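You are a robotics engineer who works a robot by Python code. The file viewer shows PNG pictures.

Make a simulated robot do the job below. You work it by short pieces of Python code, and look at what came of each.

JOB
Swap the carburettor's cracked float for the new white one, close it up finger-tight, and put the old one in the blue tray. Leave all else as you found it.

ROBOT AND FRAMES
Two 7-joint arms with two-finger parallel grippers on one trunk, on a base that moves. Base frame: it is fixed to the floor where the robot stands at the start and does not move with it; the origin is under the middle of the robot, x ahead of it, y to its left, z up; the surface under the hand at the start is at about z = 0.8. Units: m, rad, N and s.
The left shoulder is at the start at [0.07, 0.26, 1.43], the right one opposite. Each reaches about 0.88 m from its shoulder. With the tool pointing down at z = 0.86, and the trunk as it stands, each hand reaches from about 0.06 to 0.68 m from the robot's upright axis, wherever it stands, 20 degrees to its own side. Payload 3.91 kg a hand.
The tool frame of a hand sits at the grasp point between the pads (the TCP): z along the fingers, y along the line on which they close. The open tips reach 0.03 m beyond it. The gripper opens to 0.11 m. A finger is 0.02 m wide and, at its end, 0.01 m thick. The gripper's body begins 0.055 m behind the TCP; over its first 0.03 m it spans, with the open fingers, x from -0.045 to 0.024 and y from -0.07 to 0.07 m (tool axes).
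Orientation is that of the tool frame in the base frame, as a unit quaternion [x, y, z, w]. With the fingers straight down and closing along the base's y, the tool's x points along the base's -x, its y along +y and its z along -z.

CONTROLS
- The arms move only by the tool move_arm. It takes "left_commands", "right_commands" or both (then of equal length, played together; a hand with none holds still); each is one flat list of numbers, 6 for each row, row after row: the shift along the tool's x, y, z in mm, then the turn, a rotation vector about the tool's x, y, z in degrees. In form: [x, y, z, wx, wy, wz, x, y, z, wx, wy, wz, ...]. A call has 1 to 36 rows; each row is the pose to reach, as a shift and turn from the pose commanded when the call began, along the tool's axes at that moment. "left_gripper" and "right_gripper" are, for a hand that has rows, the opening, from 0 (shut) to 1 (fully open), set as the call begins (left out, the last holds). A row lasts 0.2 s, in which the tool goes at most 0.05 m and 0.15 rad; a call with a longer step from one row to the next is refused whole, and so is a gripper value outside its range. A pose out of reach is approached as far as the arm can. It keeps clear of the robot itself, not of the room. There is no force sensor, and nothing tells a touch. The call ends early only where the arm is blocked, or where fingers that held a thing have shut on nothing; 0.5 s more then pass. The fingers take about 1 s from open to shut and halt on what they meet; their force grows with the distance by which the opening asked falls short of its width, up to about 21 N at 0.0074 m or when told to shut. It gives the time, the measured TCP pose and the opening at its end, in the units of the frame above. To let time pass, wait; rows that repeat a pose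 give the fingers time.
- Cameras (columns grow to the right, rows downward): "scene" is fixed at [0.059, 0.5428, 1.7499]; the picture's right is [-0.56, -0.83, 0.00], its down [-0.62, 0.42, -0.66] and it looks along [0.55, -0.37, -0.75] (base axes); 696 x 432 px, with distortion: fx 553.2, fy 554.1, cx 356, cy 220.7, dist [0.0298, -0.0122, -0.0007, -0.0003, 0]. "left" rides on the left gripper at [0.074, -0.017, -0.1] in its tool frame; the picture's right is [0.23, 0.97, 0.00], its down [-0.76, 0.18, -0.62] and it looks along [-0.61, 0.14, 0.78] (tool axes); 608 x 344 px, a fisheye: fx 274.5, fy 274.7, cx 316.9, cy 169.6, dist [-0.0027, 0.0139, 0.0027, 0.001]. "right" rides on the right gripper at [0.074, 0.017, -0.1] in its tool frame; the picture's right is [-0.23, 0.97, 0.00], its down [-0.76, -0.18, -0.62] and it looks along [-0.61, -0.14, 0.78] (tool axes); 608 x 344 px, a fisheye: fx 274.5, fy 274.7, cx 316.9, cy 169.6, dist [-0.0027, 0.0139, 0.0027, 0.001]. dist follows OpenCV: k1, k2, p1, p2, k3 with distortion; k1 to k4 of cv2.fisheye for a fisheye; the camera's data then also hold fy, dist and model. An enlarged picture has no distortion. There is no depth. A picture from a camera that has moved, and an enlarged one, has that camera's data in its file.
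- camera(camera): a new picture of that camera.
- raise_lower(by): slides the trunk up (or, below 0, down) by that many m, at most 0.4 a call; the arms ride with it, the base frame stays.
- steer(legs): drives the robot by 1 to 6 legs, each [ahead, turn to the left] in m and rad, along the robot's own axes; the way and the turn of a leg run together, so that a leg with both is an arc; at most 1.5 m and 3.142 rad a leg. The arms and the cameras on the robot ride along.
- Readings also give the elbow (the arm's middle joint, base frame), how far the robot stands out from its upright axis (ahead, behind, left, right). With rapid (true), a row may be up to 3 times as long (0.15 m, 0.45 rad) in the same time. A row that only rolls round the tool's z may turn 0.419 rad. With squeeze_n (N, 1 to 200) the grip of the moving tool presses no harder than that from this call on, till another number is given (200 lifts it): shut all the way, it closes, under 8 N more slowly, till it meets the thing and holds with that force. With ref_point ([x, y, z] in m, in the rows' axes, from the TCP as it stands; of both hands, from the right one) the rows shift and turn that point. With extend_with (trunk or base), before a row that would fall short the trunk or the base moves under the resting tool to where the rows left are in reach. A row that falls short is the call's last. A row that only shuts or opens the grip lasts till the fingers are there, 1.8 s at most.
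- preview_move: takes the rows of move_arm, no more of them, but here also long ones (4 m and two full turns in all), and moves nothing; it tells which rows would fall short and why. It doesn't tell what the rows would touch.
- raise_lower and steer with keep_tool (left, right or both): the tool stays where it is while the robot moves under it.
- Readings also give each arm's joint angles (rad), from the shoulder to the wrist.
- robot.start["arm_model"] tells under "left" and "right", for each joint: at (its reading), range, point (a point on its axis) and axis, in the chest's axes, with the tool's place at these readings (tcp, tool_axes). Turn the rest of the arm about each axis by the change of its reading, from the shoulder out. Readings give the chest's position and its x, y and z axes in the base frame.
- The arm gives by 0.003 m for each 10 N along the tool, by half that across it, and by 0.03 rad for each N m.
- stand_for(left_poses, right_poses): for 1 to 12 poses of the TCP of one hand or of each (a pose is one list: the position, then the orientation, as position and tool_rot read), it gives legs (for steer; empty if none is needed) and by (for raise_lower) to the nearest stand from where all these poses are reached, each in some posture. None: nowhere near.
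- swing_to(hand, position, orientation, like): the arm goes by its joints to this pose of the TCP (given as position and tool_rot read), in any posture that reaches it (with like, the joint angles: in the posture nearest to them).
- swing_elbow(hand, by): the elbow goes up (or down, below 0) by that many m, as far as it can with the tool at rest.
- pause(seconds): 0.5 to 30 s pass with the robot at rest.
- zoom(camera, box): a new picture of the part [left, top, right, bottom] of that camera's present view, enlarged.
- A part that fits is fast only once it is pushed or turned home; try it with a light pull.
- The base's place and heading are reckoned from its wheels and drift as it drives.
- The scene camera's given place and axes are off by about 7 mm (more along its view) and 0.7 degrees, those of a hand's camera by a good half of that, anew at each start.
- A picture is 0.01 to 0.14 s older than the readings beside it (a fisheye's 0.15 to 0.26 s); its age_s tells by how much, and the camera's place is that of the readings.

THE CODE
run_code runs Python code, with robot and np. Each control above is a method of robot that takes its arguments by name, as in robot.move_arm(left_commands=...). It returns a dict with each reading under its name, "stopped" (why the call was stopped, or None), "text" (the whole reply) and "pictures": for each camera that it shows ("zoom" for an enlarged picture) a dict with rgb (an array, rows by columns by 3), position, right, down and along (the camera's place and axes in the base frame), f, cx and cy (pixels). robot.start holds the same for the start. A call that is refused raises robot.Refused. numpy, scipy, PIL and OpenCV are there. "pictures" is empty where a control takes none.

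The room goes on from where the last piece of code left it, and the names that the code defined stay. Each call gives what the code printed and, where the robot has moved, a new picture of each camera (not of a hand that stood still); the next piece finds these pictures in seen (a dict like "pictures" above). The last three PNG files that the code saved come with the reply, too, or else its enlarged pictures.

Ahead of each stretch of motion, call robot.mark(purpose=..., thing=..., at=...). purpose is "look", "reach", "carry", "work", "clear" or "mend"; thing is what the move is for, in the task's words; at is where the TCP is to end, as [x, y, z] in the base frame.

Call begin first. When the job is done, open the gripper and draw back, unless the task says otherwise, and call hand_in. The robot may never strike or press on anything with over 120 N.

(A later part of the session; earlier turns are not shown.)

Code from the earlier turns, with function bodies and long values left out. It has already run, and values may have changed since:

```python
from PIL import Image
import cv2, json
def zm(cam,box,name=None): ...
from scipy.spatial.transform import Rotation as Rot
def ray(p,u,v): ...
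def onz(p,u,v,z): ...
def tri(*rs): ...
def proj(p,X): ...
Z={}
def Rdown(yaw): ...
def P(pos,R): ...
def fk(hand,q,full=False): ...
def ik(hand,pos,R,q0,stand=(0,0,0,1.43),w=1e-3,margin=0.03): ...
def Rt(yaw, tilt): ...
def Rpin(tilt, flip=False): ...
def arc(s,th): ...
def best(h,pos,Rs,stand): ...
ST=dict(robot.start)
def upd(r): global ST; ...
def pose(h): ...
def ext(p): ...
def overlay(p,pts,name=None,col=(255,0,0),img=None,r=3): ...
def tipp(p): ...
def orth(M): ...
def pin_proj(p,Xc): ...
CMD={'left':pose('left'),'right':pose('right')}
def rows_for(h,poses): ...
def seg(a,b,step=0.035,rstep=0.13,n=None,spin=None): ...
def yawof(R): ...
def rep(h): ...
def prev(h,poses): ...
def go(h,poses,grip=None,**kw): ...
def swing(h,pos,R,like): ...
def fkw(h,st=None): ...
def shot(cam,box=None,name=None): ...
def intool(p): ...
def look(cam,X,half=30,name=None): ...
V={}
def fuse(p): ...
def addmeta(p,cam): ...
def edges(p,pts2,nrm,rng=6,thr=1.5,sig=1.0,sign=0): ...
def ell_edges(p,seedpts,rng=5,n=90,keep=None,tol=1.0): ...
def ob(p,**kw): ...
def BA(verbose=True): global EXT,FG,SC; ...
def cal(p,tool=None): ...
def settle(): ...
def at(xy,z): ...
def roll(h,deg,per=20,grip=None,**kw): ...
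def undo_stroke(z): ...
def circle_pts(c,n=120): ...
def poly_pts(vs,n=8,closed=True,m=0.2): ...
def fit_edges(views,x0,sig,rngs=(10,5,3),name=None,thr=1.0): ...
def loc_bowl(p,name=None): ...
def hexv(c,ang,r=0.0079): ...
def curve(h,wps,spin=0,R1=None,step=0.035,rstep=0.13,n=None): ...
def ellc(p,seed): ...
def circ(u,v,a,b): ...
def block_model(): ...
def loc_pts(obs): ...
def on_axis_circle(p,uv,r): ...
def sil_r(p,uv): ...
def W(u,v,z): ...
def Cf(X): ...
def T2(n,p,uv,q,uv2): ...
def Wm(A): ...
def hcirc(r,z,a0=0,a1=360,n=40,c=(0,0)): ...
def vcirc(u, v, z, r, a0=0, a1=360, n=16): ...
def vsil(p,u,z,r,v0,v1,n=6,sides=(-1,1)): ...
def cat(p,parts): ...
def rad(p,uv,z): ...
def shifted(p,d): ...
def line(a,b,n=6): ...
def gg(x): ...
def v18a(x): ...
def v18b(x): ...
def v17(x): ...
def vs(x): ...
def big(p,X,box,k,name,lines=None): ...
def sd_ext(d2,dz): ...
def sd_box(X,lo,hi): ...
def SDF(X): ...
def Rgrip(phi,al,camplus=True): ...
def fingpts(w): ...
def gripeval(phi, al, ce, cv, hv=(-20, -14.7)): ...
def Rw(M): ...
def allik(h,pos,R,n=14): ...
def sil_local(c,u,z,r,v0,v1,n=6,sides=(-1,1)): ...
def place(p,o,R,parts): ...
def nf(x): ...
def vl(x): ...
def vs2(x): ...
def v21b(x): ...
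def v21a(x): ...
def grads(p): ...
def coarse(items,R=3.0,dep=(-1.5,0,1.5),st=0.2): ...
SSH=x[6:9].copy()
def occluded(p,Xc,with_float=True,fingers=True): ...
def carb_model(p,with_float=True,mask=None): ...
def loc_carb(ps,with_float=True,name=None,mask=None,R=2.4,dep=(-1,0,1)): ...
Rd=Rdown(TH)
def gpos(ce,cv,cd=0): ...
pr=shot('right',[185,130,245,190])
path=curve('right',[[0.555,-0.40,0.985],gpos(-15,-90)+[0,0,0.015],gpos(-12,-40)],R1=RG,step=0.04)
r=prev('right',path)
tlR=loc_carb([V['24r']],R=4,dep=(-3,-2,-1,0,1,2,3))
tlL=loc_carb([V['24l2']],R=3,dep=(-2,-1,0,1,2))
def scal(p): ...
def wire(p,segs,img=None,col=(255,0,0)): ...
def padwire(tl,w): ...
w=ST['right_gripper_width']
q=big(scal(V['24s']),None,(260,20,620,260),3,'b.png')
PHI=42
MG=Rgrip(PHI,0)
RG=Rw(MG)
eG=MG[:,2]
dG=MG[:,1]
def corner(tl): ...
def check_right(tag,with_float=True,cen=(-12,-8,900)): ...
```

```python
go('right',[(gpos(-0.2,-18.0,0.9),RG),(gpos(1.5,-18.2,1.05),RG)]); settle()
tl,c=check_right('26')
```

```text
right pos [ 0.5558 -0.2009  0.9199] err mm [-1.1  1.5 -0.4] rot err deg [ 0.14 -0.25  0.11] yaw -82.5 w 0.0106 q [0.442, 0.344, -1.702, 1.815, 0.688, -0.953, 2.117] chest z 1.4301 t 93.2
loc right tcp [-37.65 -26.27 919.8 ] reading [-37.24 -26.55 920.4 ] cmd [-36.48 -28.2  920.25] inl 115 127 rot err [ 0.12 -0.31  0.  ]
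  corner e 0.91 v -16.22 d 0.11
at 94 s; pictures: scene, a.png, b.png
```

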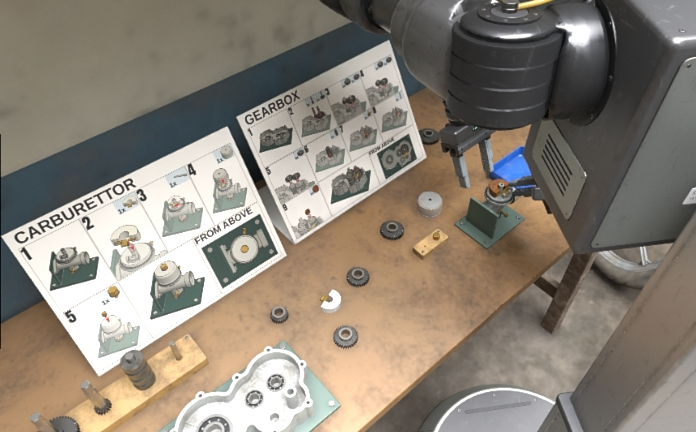

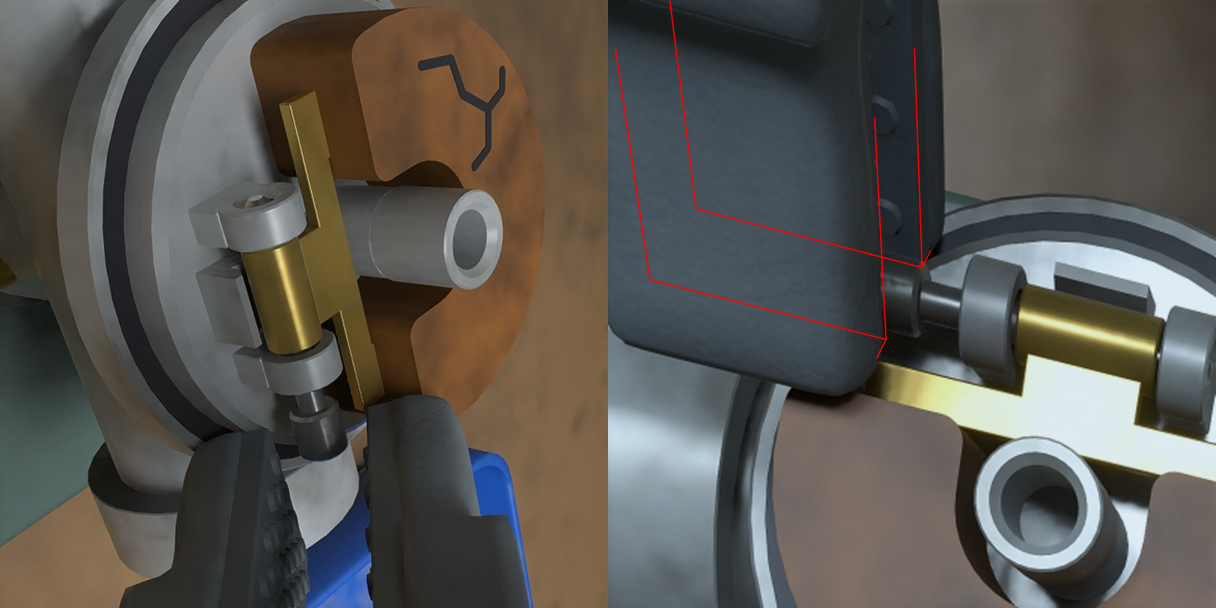

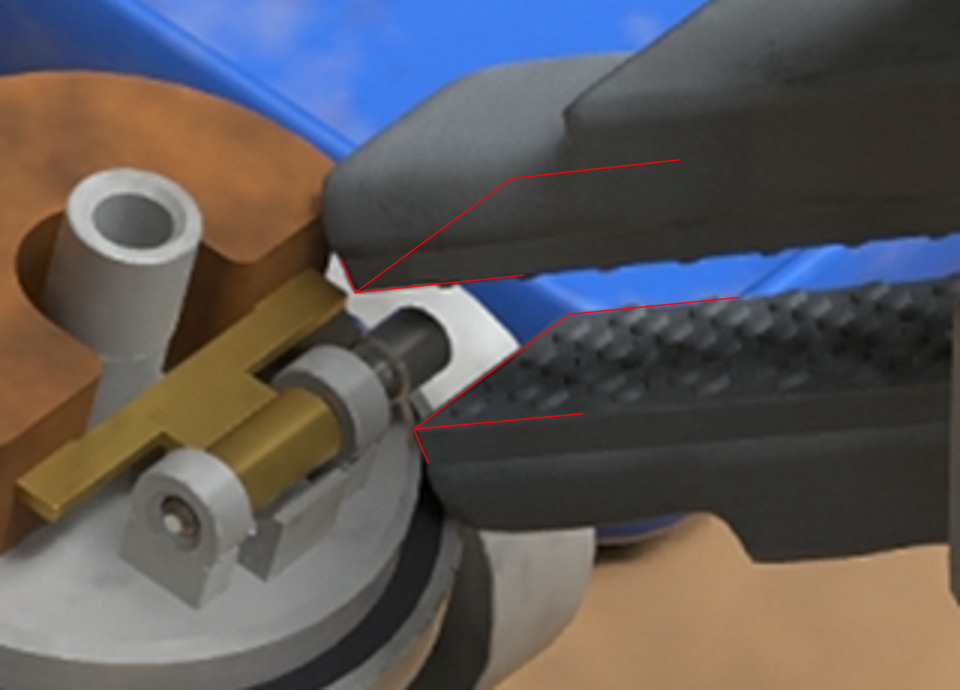

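```python
go('right',[(gpos(2.6,-18.7,1.0),RG)]); settle()
tl,c=check_right('27')
```

```text
right pos [ 0.5563 -0.2014  0.9197] err mm [-1.4  1.4  0.2] rot err deg [ 0.14 -0.25  0.11] yaw -82.5 w 0.0103 q [0.443, 0.346, -1.698, 1.813, 0.681, -0.949, 2.124] chest z 1.4301 t 94.1
loc right tcp [-37.13 -26.92 919.49] reading [-37.03 -26.96 920.3 ] cmd [-35.69 -28.7  919.48] inl 111 123 rot err [ 0.09 -0.36  0.05]
  corner e 1.50 v -16.86 d 0.25
at 95 s; pictures: scene, a.png, b.png
```

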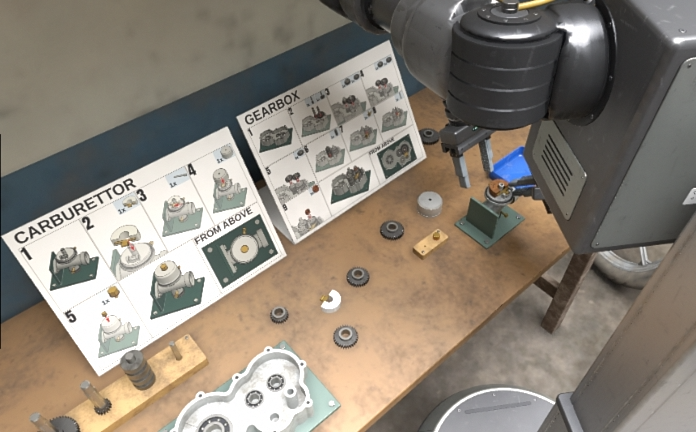

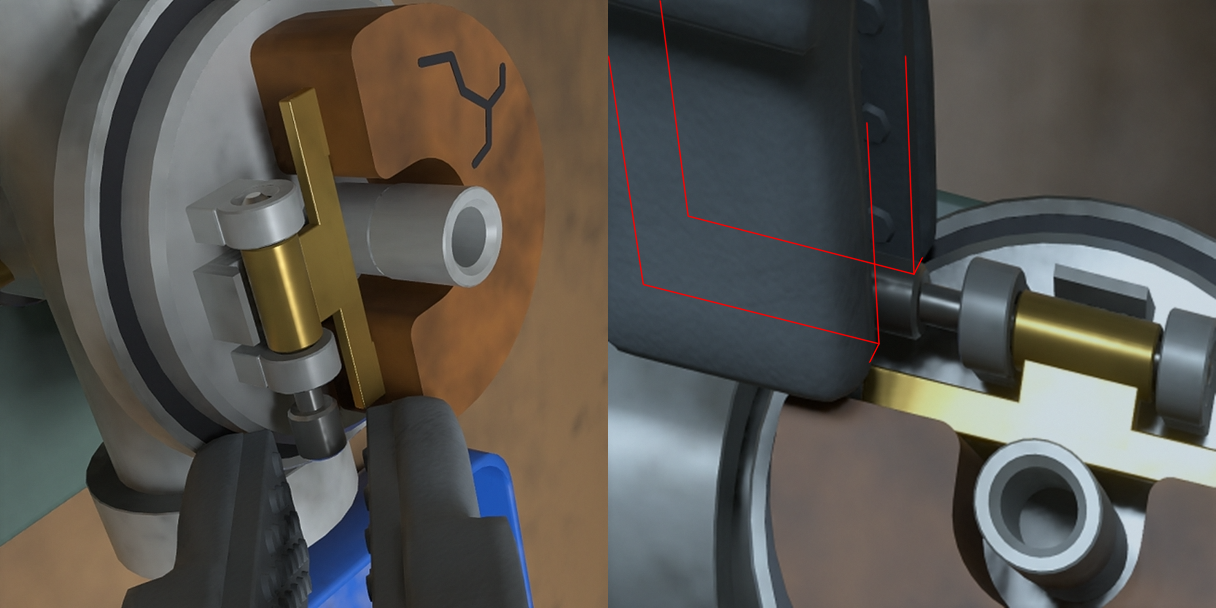

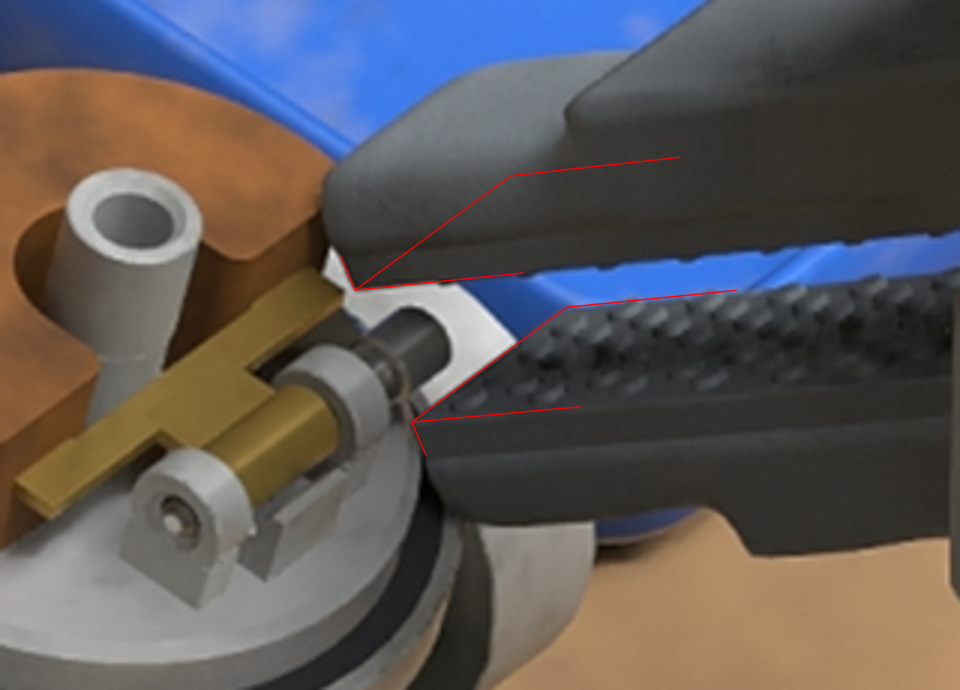

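```python
go('right',[(gpos(2.0,-18.6,0.85),RG)],grip=0,squeeze_n=12)
settle(); tl,c=check_right('28'); Image.open('a.png').save('c.png')
```

```text
right pos [ 0.5573 -0.2024  0.9202] err mm [0.1 0.4 0.4] rot err deg [ 0.06 -0.19  0.08] yaw -82.5 w 0.0053 q [0.442, 0.346, -1.698, 1.815, 0.682, -0.953, 2.119] chest z 1.4301 t 95.7
loc right tcp [-37.21 -27.07 919.59] reading [-36.82 -27.55 920.44] cmd [-36.24 -28.6  919.77] inl 110 125 rot err [-0.03 -0.25  0.05]
  corner e 1.39 v -17.07 d 0.19
at 96 s; pictures: scene, right, a.png, b.png, c.png
```

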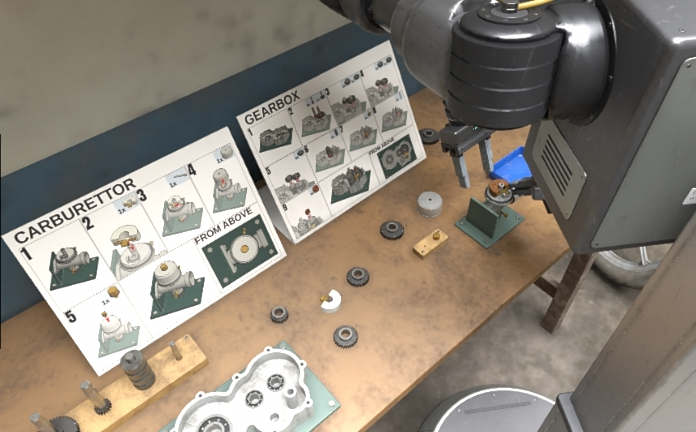

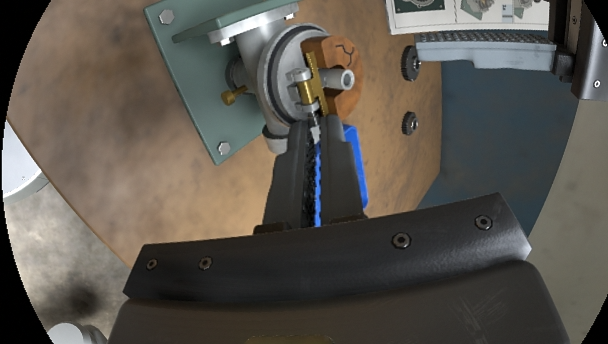

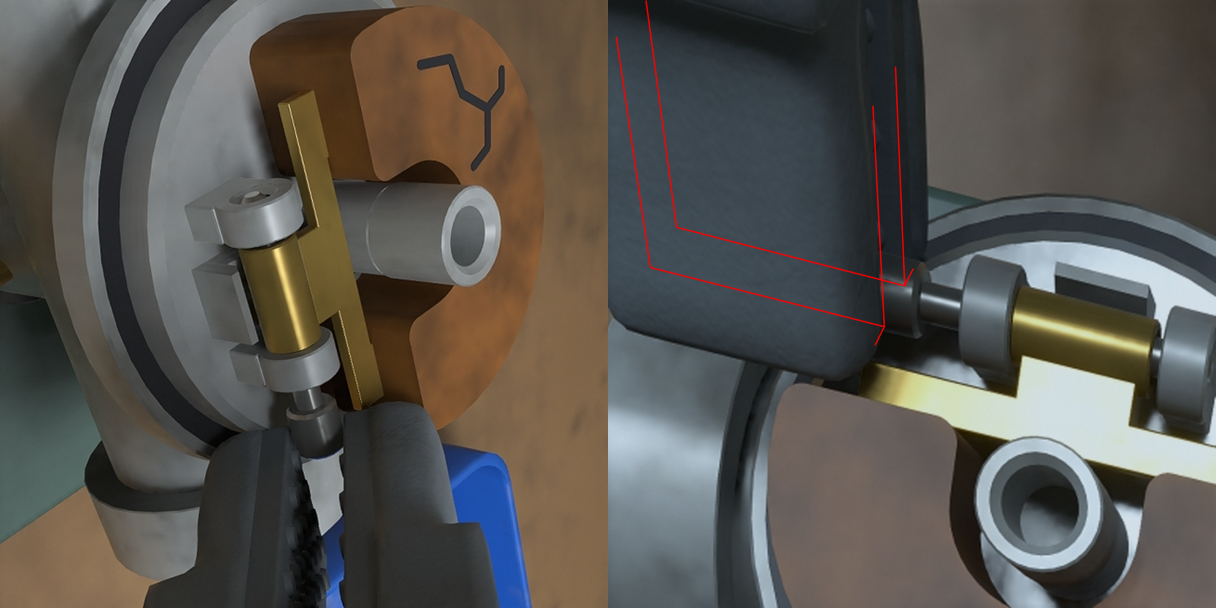

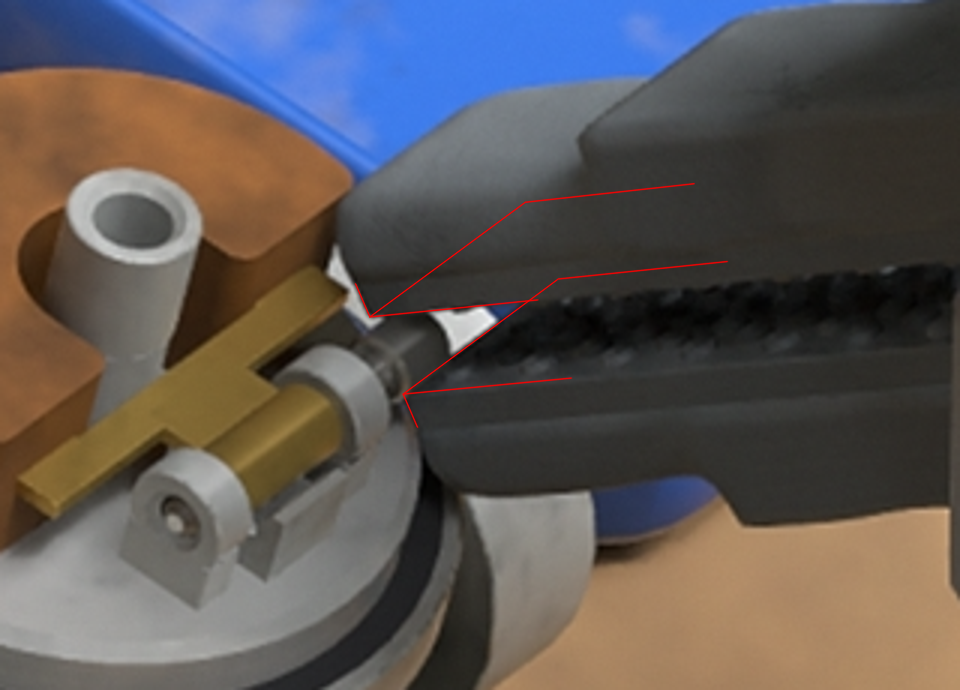

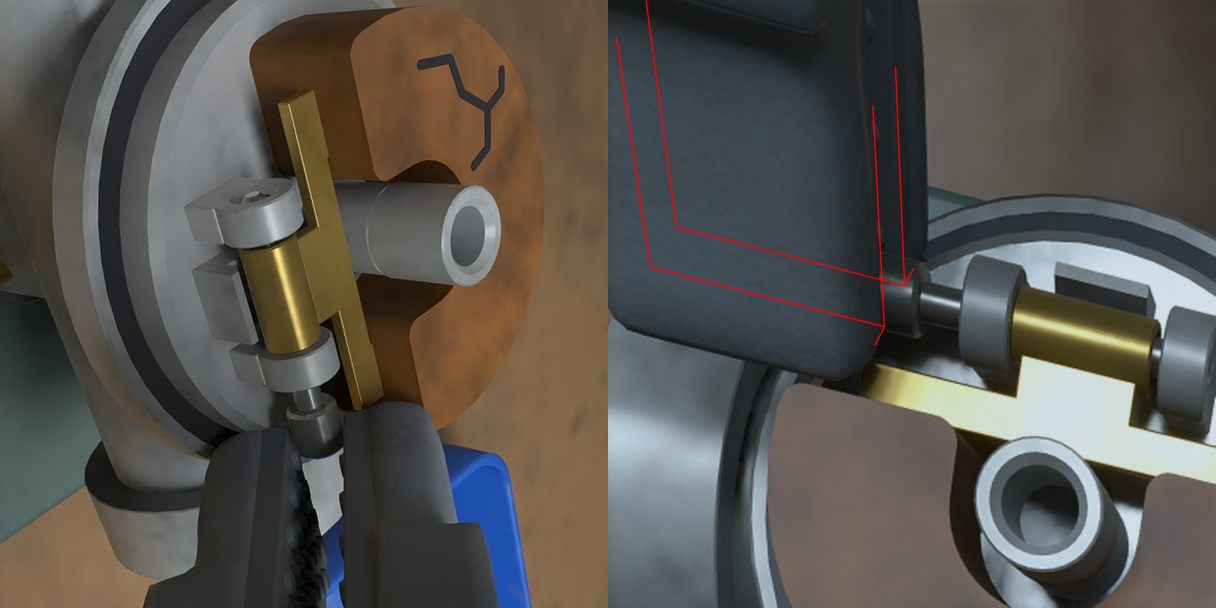

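```python
robot.mark(purpose='work',thing='pull the float hinge pin out',at=list(gpos(1.4,-45)))
V['28f']=shot('right',[270,60,360,150])
go('right',[(gpos(e_,v_,d_),RG) for e_,v_,d_ in [(1.7,-19.6,0.7),(1.5,-21,0.55),(1.4,-23,0.5),(1.4,-24.7,0.5),(1.4,-26,0.5)]]); settle()
tl,c=check_right('29'); V['29f']=shot('right',[270,60,360,150]); Image.fromarray(np.hstack([V['28f']['rgb'],V['29f']['rgb']])).save('c.png')
```

```text
right pos [ 0.5568 -0.2097  0.9189] err mm [-0.7  0.5 -1. ] rot err deg [ 0.14 -0.25  0.11] yaw -82.5 w 0.0053 q [0.445, 0.367, -1.686, 1.822, 0.656, -0.944, 2.138] chest z 1.4301 t 97.5
loc right tcp [-37.88 -35.25 919.55] reading [-37.63 -35.53 919.53] cmd [-36.92 -36.   919.91] inl 130 144 rot err [-0.01 -0.21  0.  ]
  corner e 0.93 v -25.25 d -0.30
at 98 s; pictures: scene, right, a.png, b.png, c.png
```

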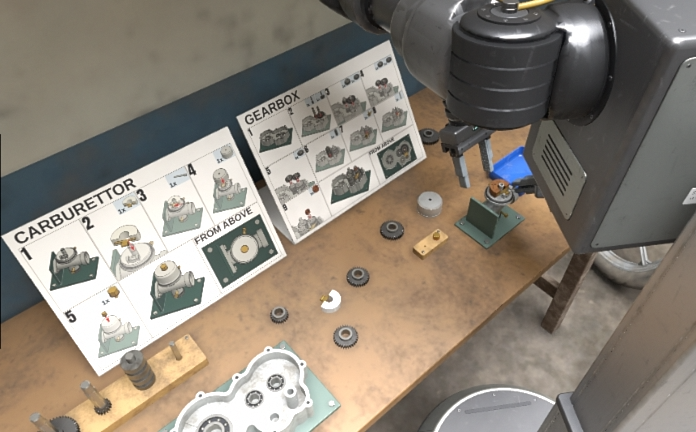

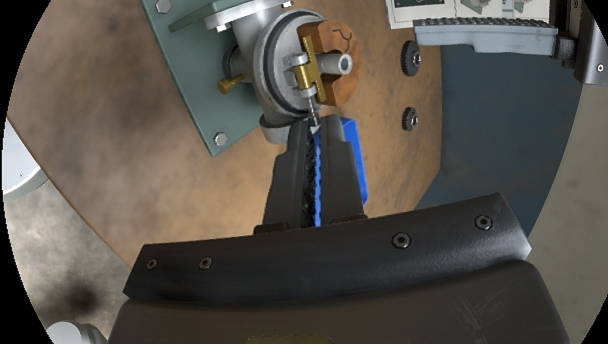

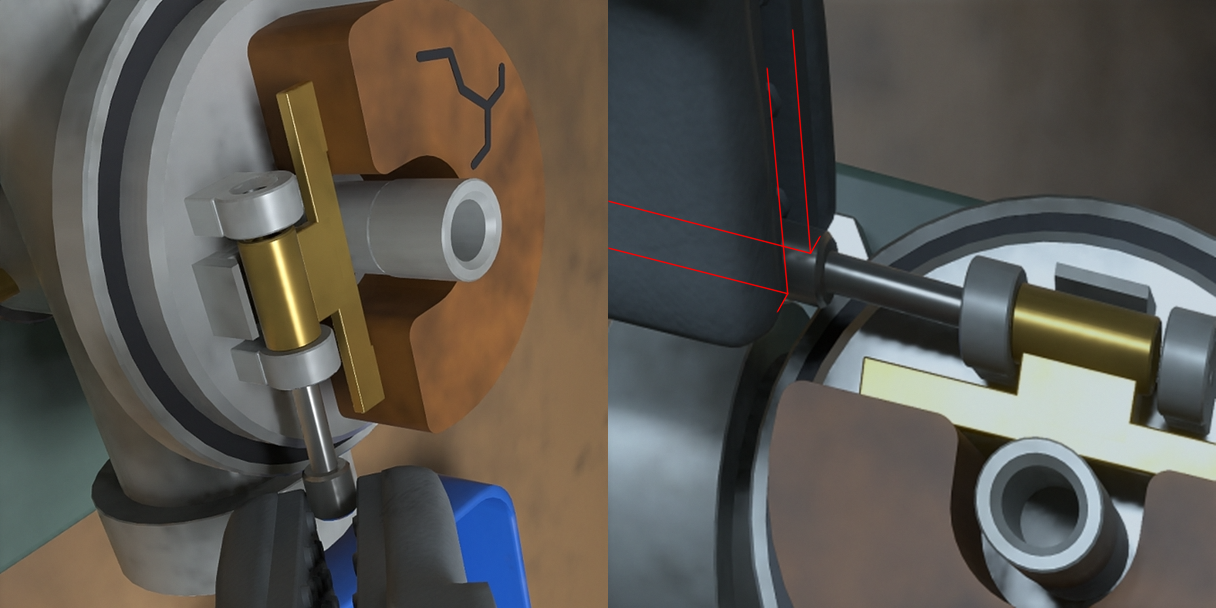

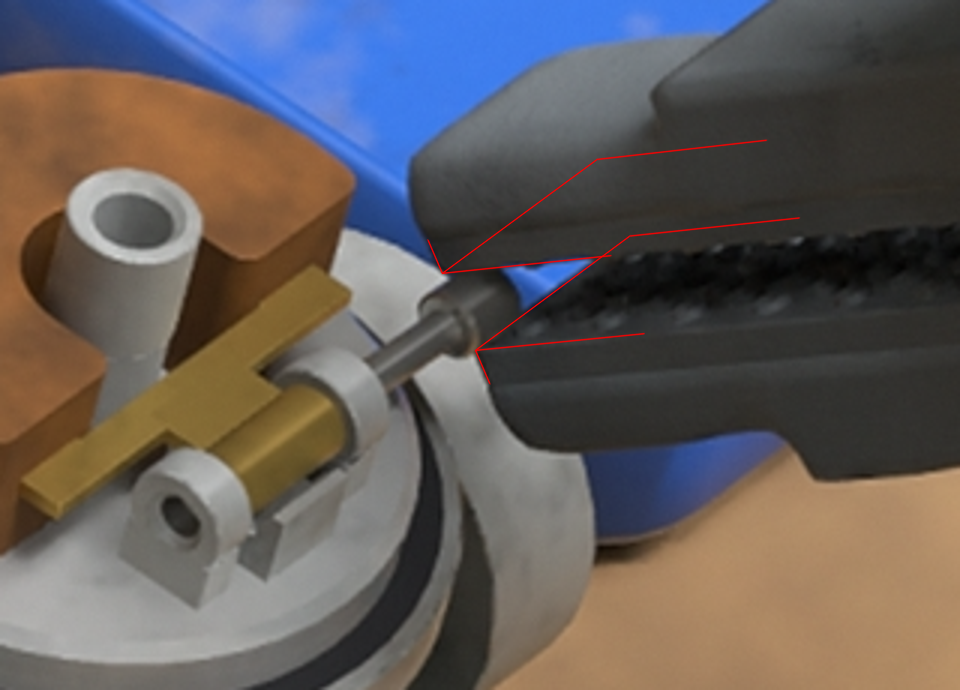

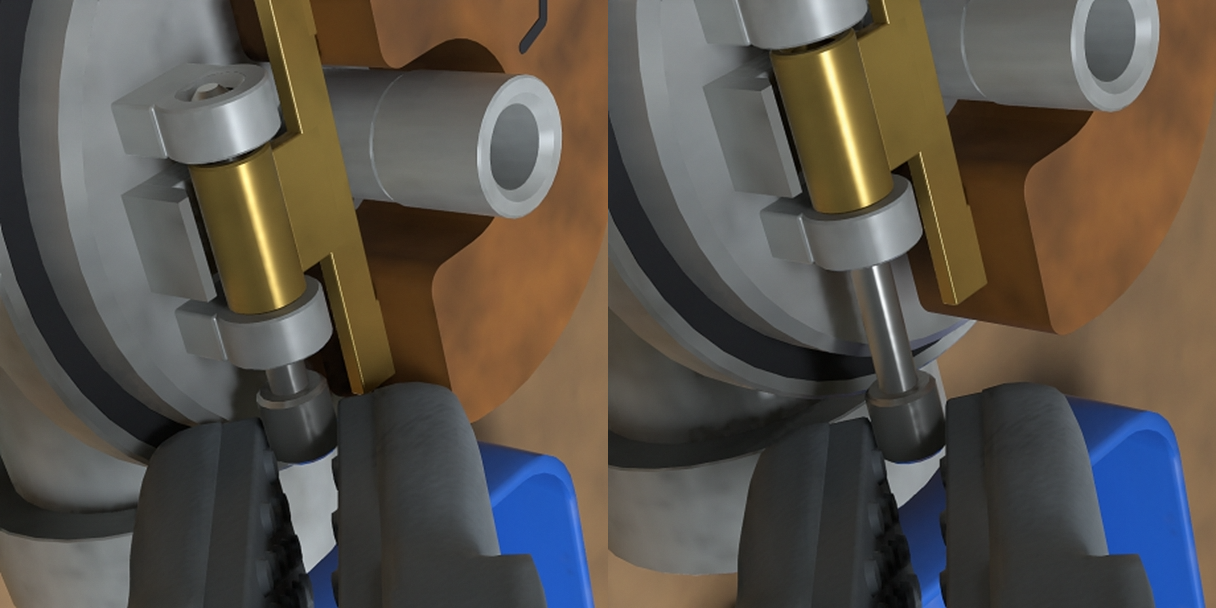

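```python
upd(robot.pause(seconds=4)); rep('right')
V['30f']=shot('right',[270,60,360,150])
def shift_of(p,q,box):
    l,t,r,b_=box; A=cv2.cvtColor(p['rgb'],cv2.COLOR_RGB2GRAY).astype(np.float32); B=cv2.cvtColor(q['rgb'],cv2.COLOR_RGB2GRAY).astype(np.float32)
    M=np.array([[1,0,l],[0,1,t]],np.float32); cc,M=cv2.findTransformECC(A[t:b_,l:r],B,M,cv2.MOTION_TRANSLATION,(3,100,1e-6),None,3); return (M[:,2]-[l,t]).round(2),round(cc,3)
print('head',shift_of(V['29f'],V['30f'],(262,370,335,465)),'finger',shift_of(V['29f'],V['30f'],(345,375,470,470)),'eye',shift_of(V['29f'],V['30f'],(150,170,320,280)))
```

```text
right pos [ 0.5571 -0.2099  0.9189] err mm [-0.4  0.3 -1. ] rot err deg [ 0.06 -0.19  0.08] yaw -82.5 w 0.0053 q [0.445, 0.365, -1.686, 1.822, 0.654, -0.944, 2.138] chest z 1.4301 t 102.0
head (array([-0.08, -0.02]), 0.996) finger (array([-0.01,  0.05]), 0.999) eye (array([-0.56,  1.78]), 0.994)
at 102 s; pictures: scene, 231_zoom.png
```

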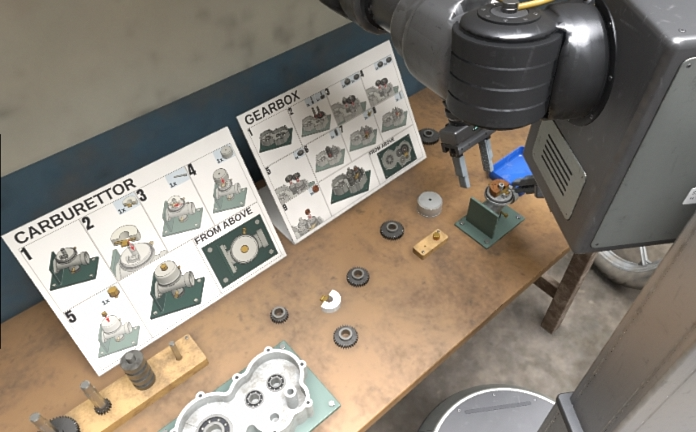

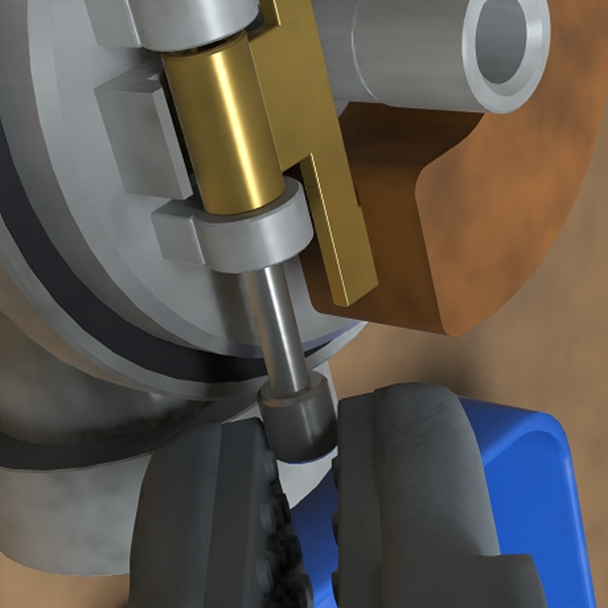

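```python
go('right',[(gpos(1.7,v_,0.85),RG) for v_ in (-28,-31,-34,-37,-40,-43,-45)]); settle()
tl,c=check_right('31',cen=(-14,-14,900)); V['31f']=shot('right',[270,50,360,140],'c.png'); TL31=tl
V['31l2']=look('left',W(-16,-26,900),32)
```

```text
right pos [ 0.5591 -0.2287  0.9205] err mm [-1.3  0.3  0.5] rot err deg [ 0.06 -0.19  0.08] yaw -82.5 w 0.0053 q [0.456, 0.41, -1.655, 1.836, 0.585, -0.927, 2.185] chest z 1.4301 t 103.9
loc right tcp [-37.61 -53.87 920.35] reading [-37.58 -54.15 921.34] cmd [-36.46 -55.   919.97] inl 120 134 rot err [-0.02 -0.22 -0.04]
  corner e 0.60 v -43.90 d 0.49
at 104 s; pictures: scene, right, a.png, b.png, c.png
```

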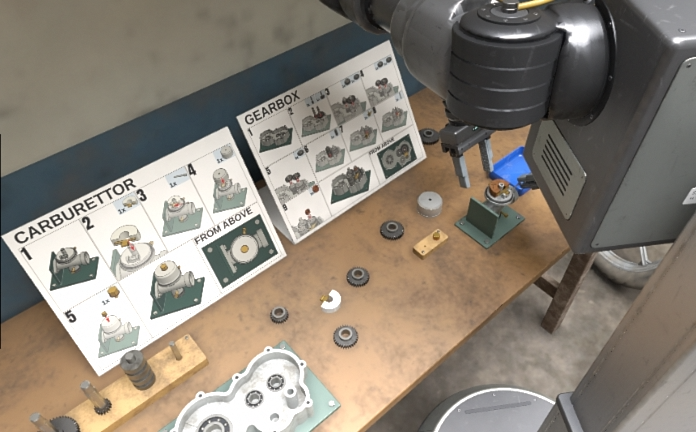

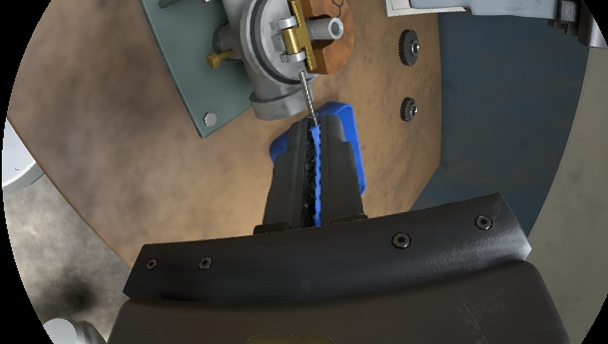

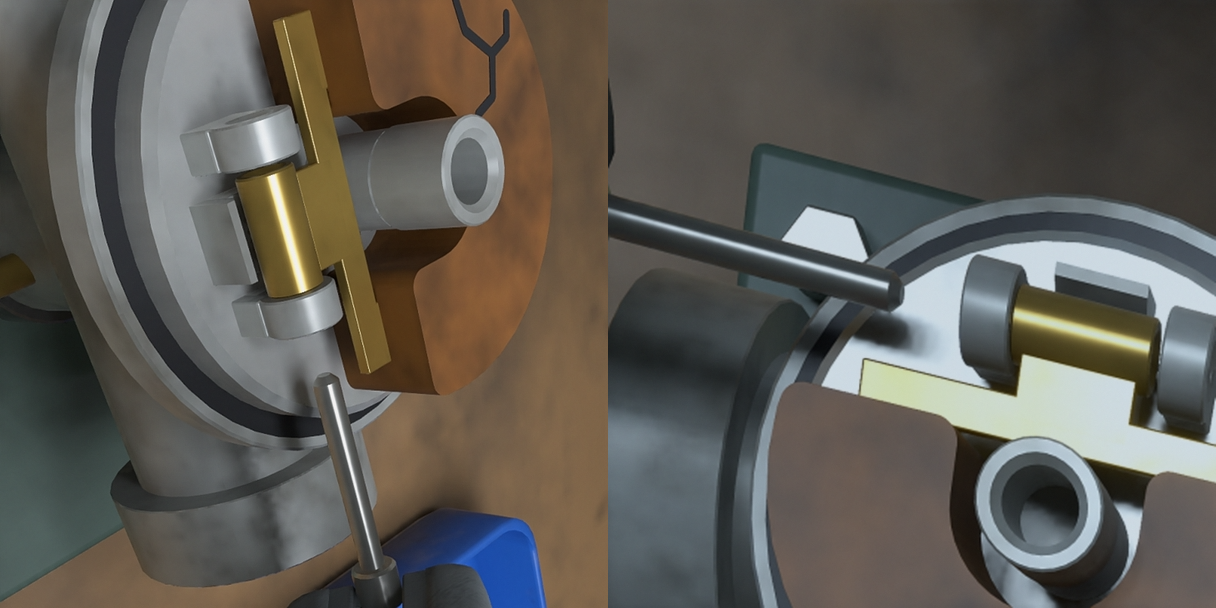

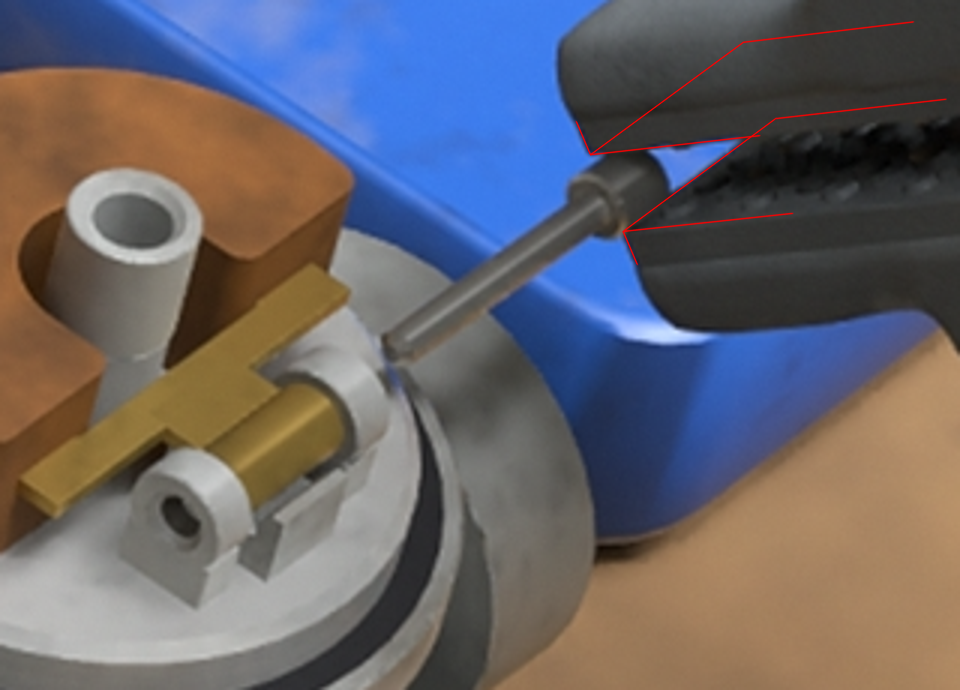

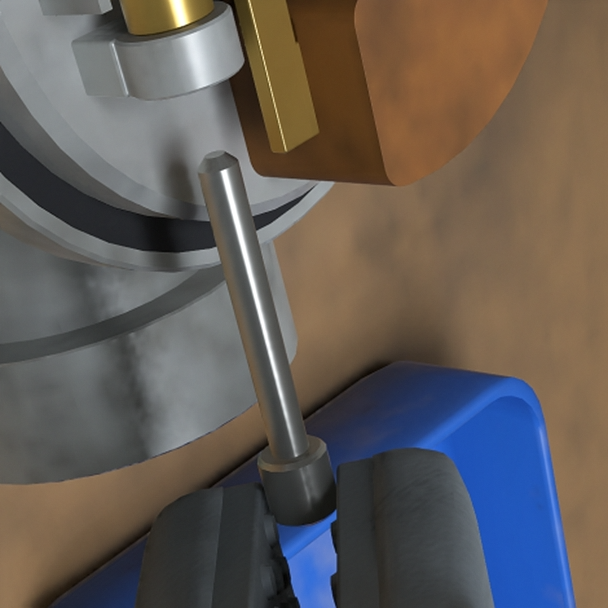

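```python
def pad2(pl,pr):
    n=max(len(pl),len(pr)); return pl+[pl[-1]]*(n-len(pl)),pr+[pr[-1]]*(n-len(pr))
def prev2(pl,pr):
    pl,pr=pad2(pl,pr); r=robot.preview_move(left_commands=rows_for('left',pl),right_commands=rows_for('right',pr)); print(r['text']); return r
def go2(pl,pr,gl=None,**kw):
    pl,pr=pad2(pl,pr); a=dict(left_commands=rows_for('left',pl),right_commands=rows_for('right',pr))
    if gl is not None: a['left_gripper']=gl/0.11
    r=upd(robot.move_arm(**a,**kw)); CMD['left']=pl[-1]; CMD['right']=pr[-1]
    if r['stopped']: print('STOPPED',r['text'])
    rep('left'); rep('right'); return r
RPARK=(np.array([0.525,-0.42,0.925]),RG)
pr=curve('right',[gpos(-6,-100),RPARK[0]],n=8)
pl=[CMD['left']]*3+curve('left',[W(12,10,962),W(0.5,0,950)],R1=Rd,n=6)
r=prev2(pl,pr)
if 'every row' in r['text']:
    robot.mark(purpose='reach',thing='cracked float (the right hand makes room, keeping the pin)',at=list(W(0.5,0,927.5)))
    go2(pl,pr); settle()
    V['32a']=look('left',W(-5,0,900),55); tl=loc_carb([V['32a']],name='a.png'); V['32f']=shot('right',[270,50,360,140],'c.png'); V['32b']=look('left',W(-12,0,900),32,'b.png')
    V['32t']=look('left',[0.668,-0.325,0.81],70)
```

```text
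every row is in reach
left pos [ 0.5899 -0.1708  0.9493] err mm [-0.  -1.1 -0.7] rot err deg [-0.11 -0.12 -0.06] yaw 7.3 w 0.0625 q [1.393, 0.021, -2.173, 1.726, -0.991, -0.269, -2.459] chest z 1.4293 t 106.7
right pos [ 0.5249 -0.4178  0.9245] err mm [-0.1  2.2 -0.5] rot err deg [ 0.06 -0.19  0.08] yaw -82.5 w 0.0053 q [0.55, 0.859, -1.566, 1.894, 0.222, -0.6, 2.525] chest z 1.4293 t 106.7
loc left tcp [  0.17   0.18 949.77] reading [  0.67  -0.86 949.5 ] cmd [  0.5   0.  950. ] inl 155 178 rot err [-0.14 -0.11  0.02]
at 107 s; pictures: scene, right, left, a.png, c.png, b.png
```

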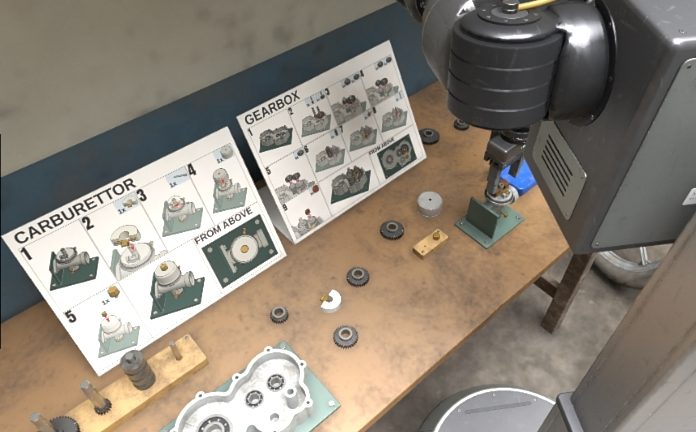

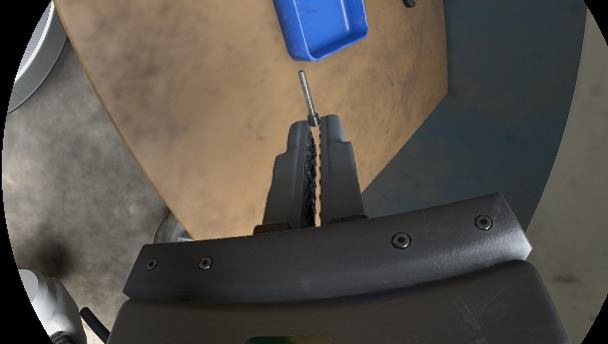

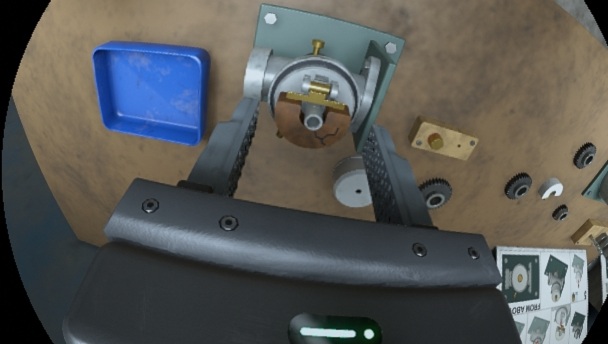

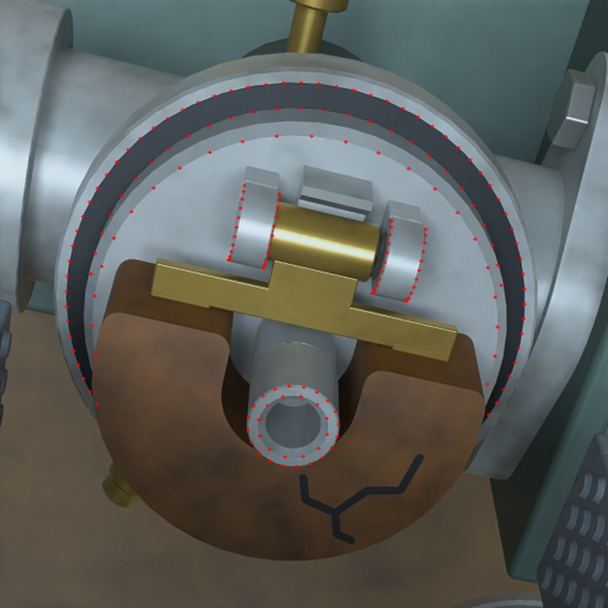

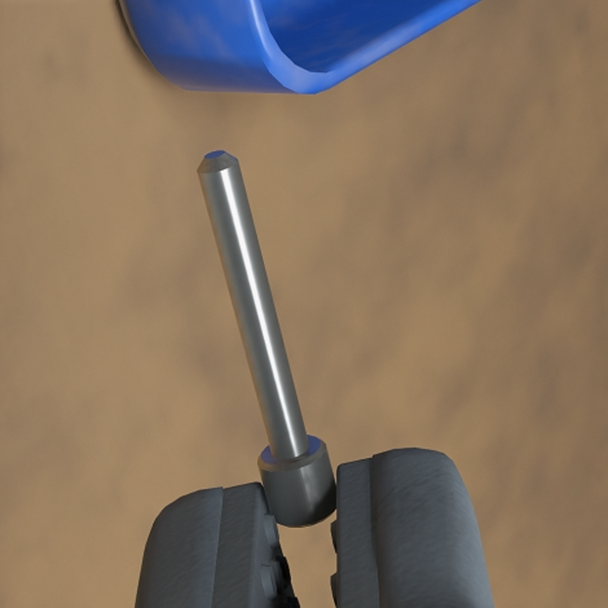

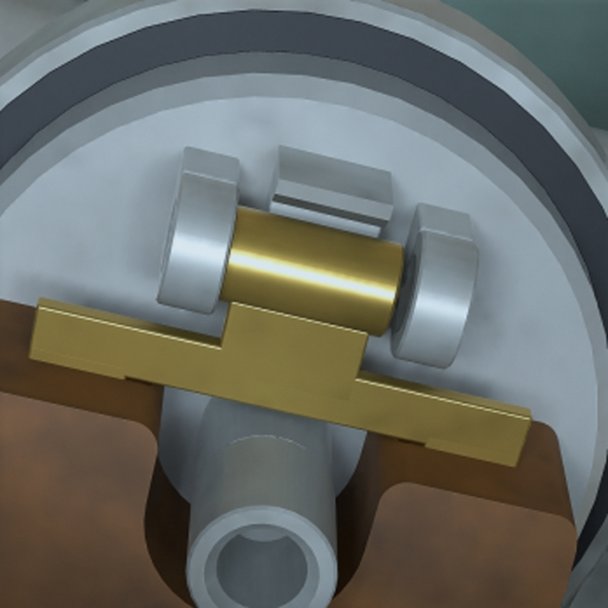

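```python
go('left',seg(CMD['left'],(W(0.3,-0.4,927.8),Rd),n=3))
go('left',[CMD['left']],grip=0,squeeze_n=12); settle()
V['33a']=look('left',W(-3,0,900),60); tl=loc_carb([V['33a']],name='a.png'); V['33b']=look('left',W(-12,0,900),35)
robot.mark(purpose='carry',thing='cracked float to the blue tray',at=[0.663,-0.315,0.838])
go('left',[(W(u_,-0.3,z_),Rd) for u_,z_ in [(0,929.5),(-0.2,932),(-0.7,936)]])
if pose('left')[0][2]>0.9335:
    go('left',seg(CMD['left'],(W(-1.2,0,962),Rd),n=4))
settle()
V['34a']=look('left',W(-3,0,915),60,'b.png'); V['34s']=look('scene',[0.58,-0.1877,0.905],22,'c.png')
```

```text
left pos [ 0.5894 -0.1691  0.9278] err mm [-0.4  1.   0. ] rot err deg [-0.11 -0.12 -0.06] yaw 7.3 w 0.0625 q [1.349, 0.014, -2.196, 1.67, -0.962, -0.283, -2.501] chest z 1.4293 t 108.3
left pos [ 0.5897 -0.1693  0.9273] err mm [-0.1  0.8 -0.5] rot err deg [-0.11 -0.12 -0.06] yaw 7.3 w 0.0445 q [1.349, 0.012, -2.196, 1.667, -0.962, -0.281, -2.501] chest z 1.4293 t 110.0
loc left tcp [  0.     0.01 927.47] reading [  0.37   0.02 927.71] cmd [  0.3  -0.4 927.8] inl 130 146 rot err [-0.17 -0.08 -0.02]
left pos [ 0.5883 -0.1707  0.9356] err mm [-0.5 -0.5 -0.4] rot err deg [-0.11 -0.12 -0.06] yaw 7.3 w 0.0444 q [1.365, 0.016, -2.187, 1.691, -0.974, -0.278, -2.485] chest z 1.4293 t 111.5
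left pos [ 0.5878 -0.17    0.9615] err mm [-0.4 -0.1 -0.5] rot err deg [-0.11 -0.12  0.05] yaw 7.5 w 0.0444 q [1.414, 0.024, -2.157, 1.759, -1.012, -0.262, -2.433] chest z 1.4292 t 112.6
at 113 s; pictures: scene, left, a.png, b.png, c.png
```

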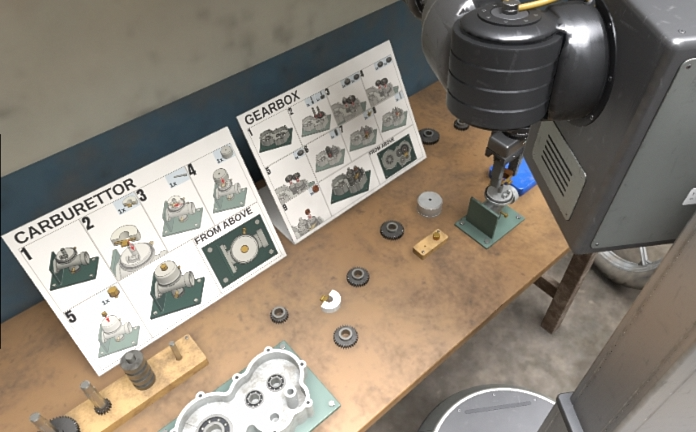

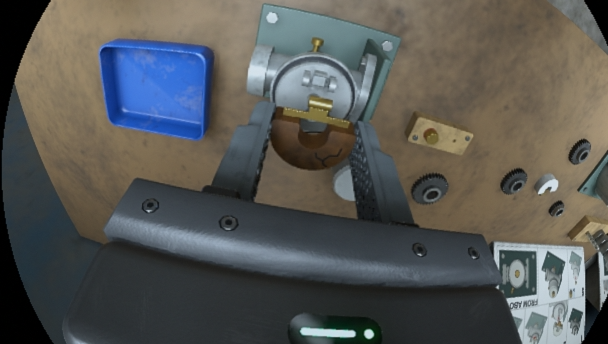

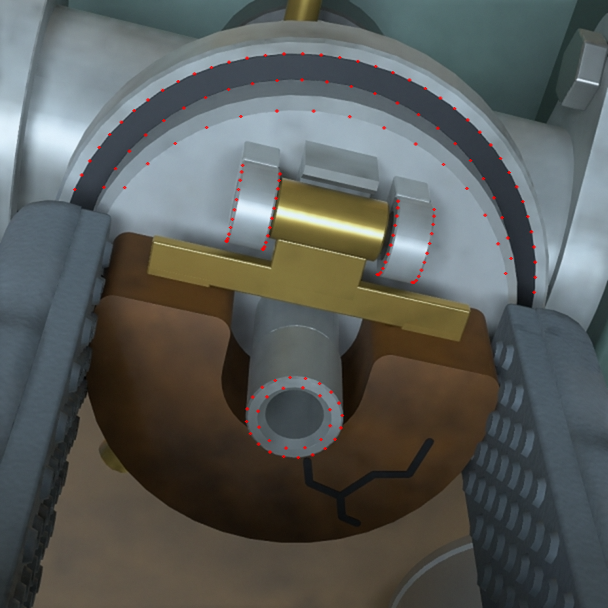

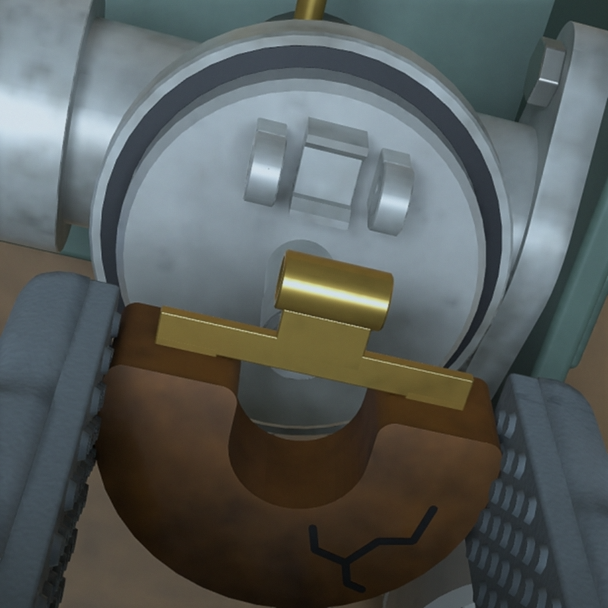

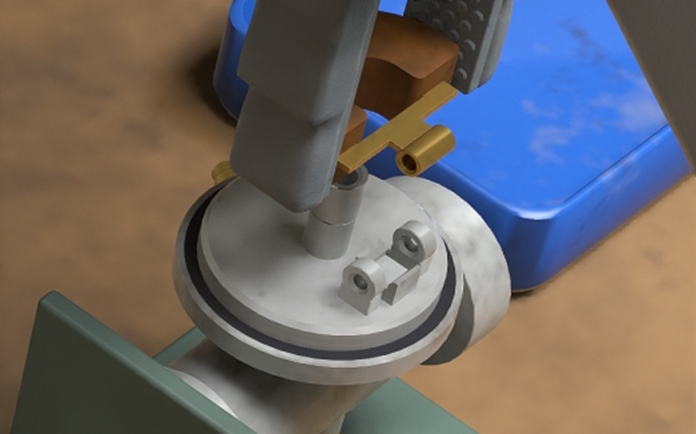

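```python
pl=shot('left'); L_=cal(pl); Rr=cal(Z['r_tray'])
for z in (0.825,0.83):
    print(z,[onz(L_,*uv,z)[:2] for uv in [(101,46),(207,57),(203,138),(106,122)]]); print([onz(Rr,*uv,z)[:2] for uv in [(72,280),(440,160),(491,397),(160,484)]])
TR=np.array([0.663,-0.318])
for spin in (180,150):
    path=curve('left',[[0.625,-0.235,0.957],[0.659,-0.305,0.91],at(TR,0.865)],spin=spin,rstep=0.145)
    path+=[(at(TR,z),path[-1][1]) for z in (0.85,0.841,0.8375)]
    r=prev('left',path)
```

```text
0.825 [array([ 0.6241, -0.3961]), array([ 0.6092, -0.2696]), array([ 0.7011, -0.259 ]), array([ 0.7206, -0.3929])]
[array([ 0.6261, -0.3927]), array([ 0.6109, -0.2698]), array([ 0.706, -0.258]), array([ 0.7188, -0.3823])]
0.83 [array([ 0.6219, -0.392 ]), array([ 0.6072, -0.268 ]), array([ 0.6972, -0.2577]), array([ 0.7164, -0.3888])]
[array([ 0.6235, -0.3918]), array([ 0.6085, -0.2707]), array([ 0.7022, -0.259 ]), array([ 0.7149, -0.3815])]
left hand would fall short: row 19, 20, 21, 22, 23, 24, 25 (row 19: the arm would meet the robot's body; short by 0.004 m and 0.07 rad; the last pose is in reach with the trunk moved by -0.1 m; with extend_with the robot looks for a place from which the rows are in reach)
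left hand would fall short: row 17, 18, 19, 20, 21, 22 (row 17: the arm would meet the robot's body; short by 0.01 m and 0.122 rad; the last pose is in reach with the trunk moved by -0.1 m; with extend_with the robot looks for a place from which the rows are in reach)
at 113 s; pictures: scene
```

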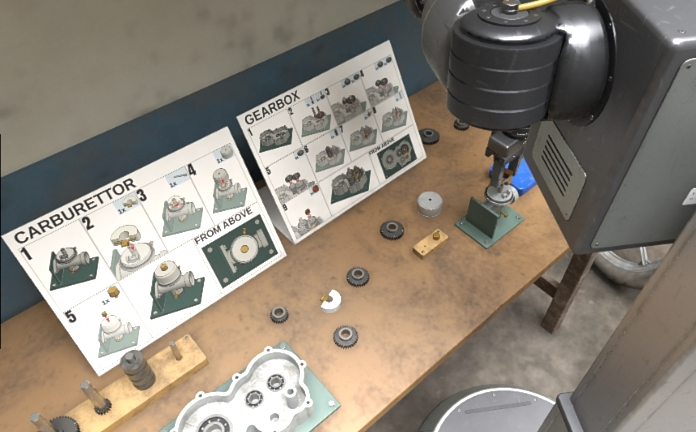

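```python
def tray_path(TR,spin,lean,zend,ldir=97.4):
    path=curve('left',[[0.628,-0.23,0.957],[TR[0]-0.003,TR[1]+0.012,0.91],at(TR,0.868)],spin=spin,rstep=0.14)
    ax=np.array([np.cos(np.radians(ldir+90)),np.sin(np.radians(ldir+90)),0]); n=len(path)
    path=[(p,Rot.from_rotvec(ax*np.radians(lean)*(i+1)/n)*R) for i,(p,R) in enumerate(path)]
    return path+[(at(TR,z),path[-1][1]) for z in (zend+0.013,zend+0.004,zend)]
for TR,spin,lean in [((0.668,-0.302),90,0),((0.66,-0.298),90,0),((0.662,-0.30),90,8),((0.662,-0.305),120,8),((0.662,-0.305),120,14),((0.668,-0.31),180,8),((0.668,-0.308),180,14)]:
    path=tray_path(np.array(TR),spin,lean,0.838+0.0004*lean); print(TR,spin,lean,path[-1][1].apply([0,0,1]),end=' '); r=prev('left',path)
```

```text
(0.668, -0.302) 90 0 [ 0.  0. -1.] left hand would fall short: row 12, 13, 14, 15 (row 12: the arm would meet the robot's body; short by 0.004 m and 0.035 rad; the last pose is in reach with the trunk moved by -0.1 m; with extend_with the robot looks for a place from which the rows are in reach)
(0.66, -0.298) 90 0 [ 0.  0. -1.] left hand would fall short: row 13, 14, 15 (row 13: the arm would meet the robot's body; short by 0.009 m and 0.0 rad; the last pose is in reach with the trunk moved by -0.05 m; with extend_with the robot looks for a place from which the rows are in reach)
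(0.662, -0.3) 90 8 [ 0.0179 -0.138  -0.9903] every row is in reach
(0.662, -0.305) 120 8 [ 0.0179 -0.138  -0.9903] every row is in reach
(0.662, -0.305) 120 14 [ 0.0312 -0.2399 -0.9703] every row is in reach
(0.668, -0.31) 180 8 [ 0.0179 -0.138  -0.9903] every row is in reach
(0.668, -0.308) 180 14 [ 0.0312 -0.2399 -0.9703] every row is in reach
at 113 s; pictures: scene
```

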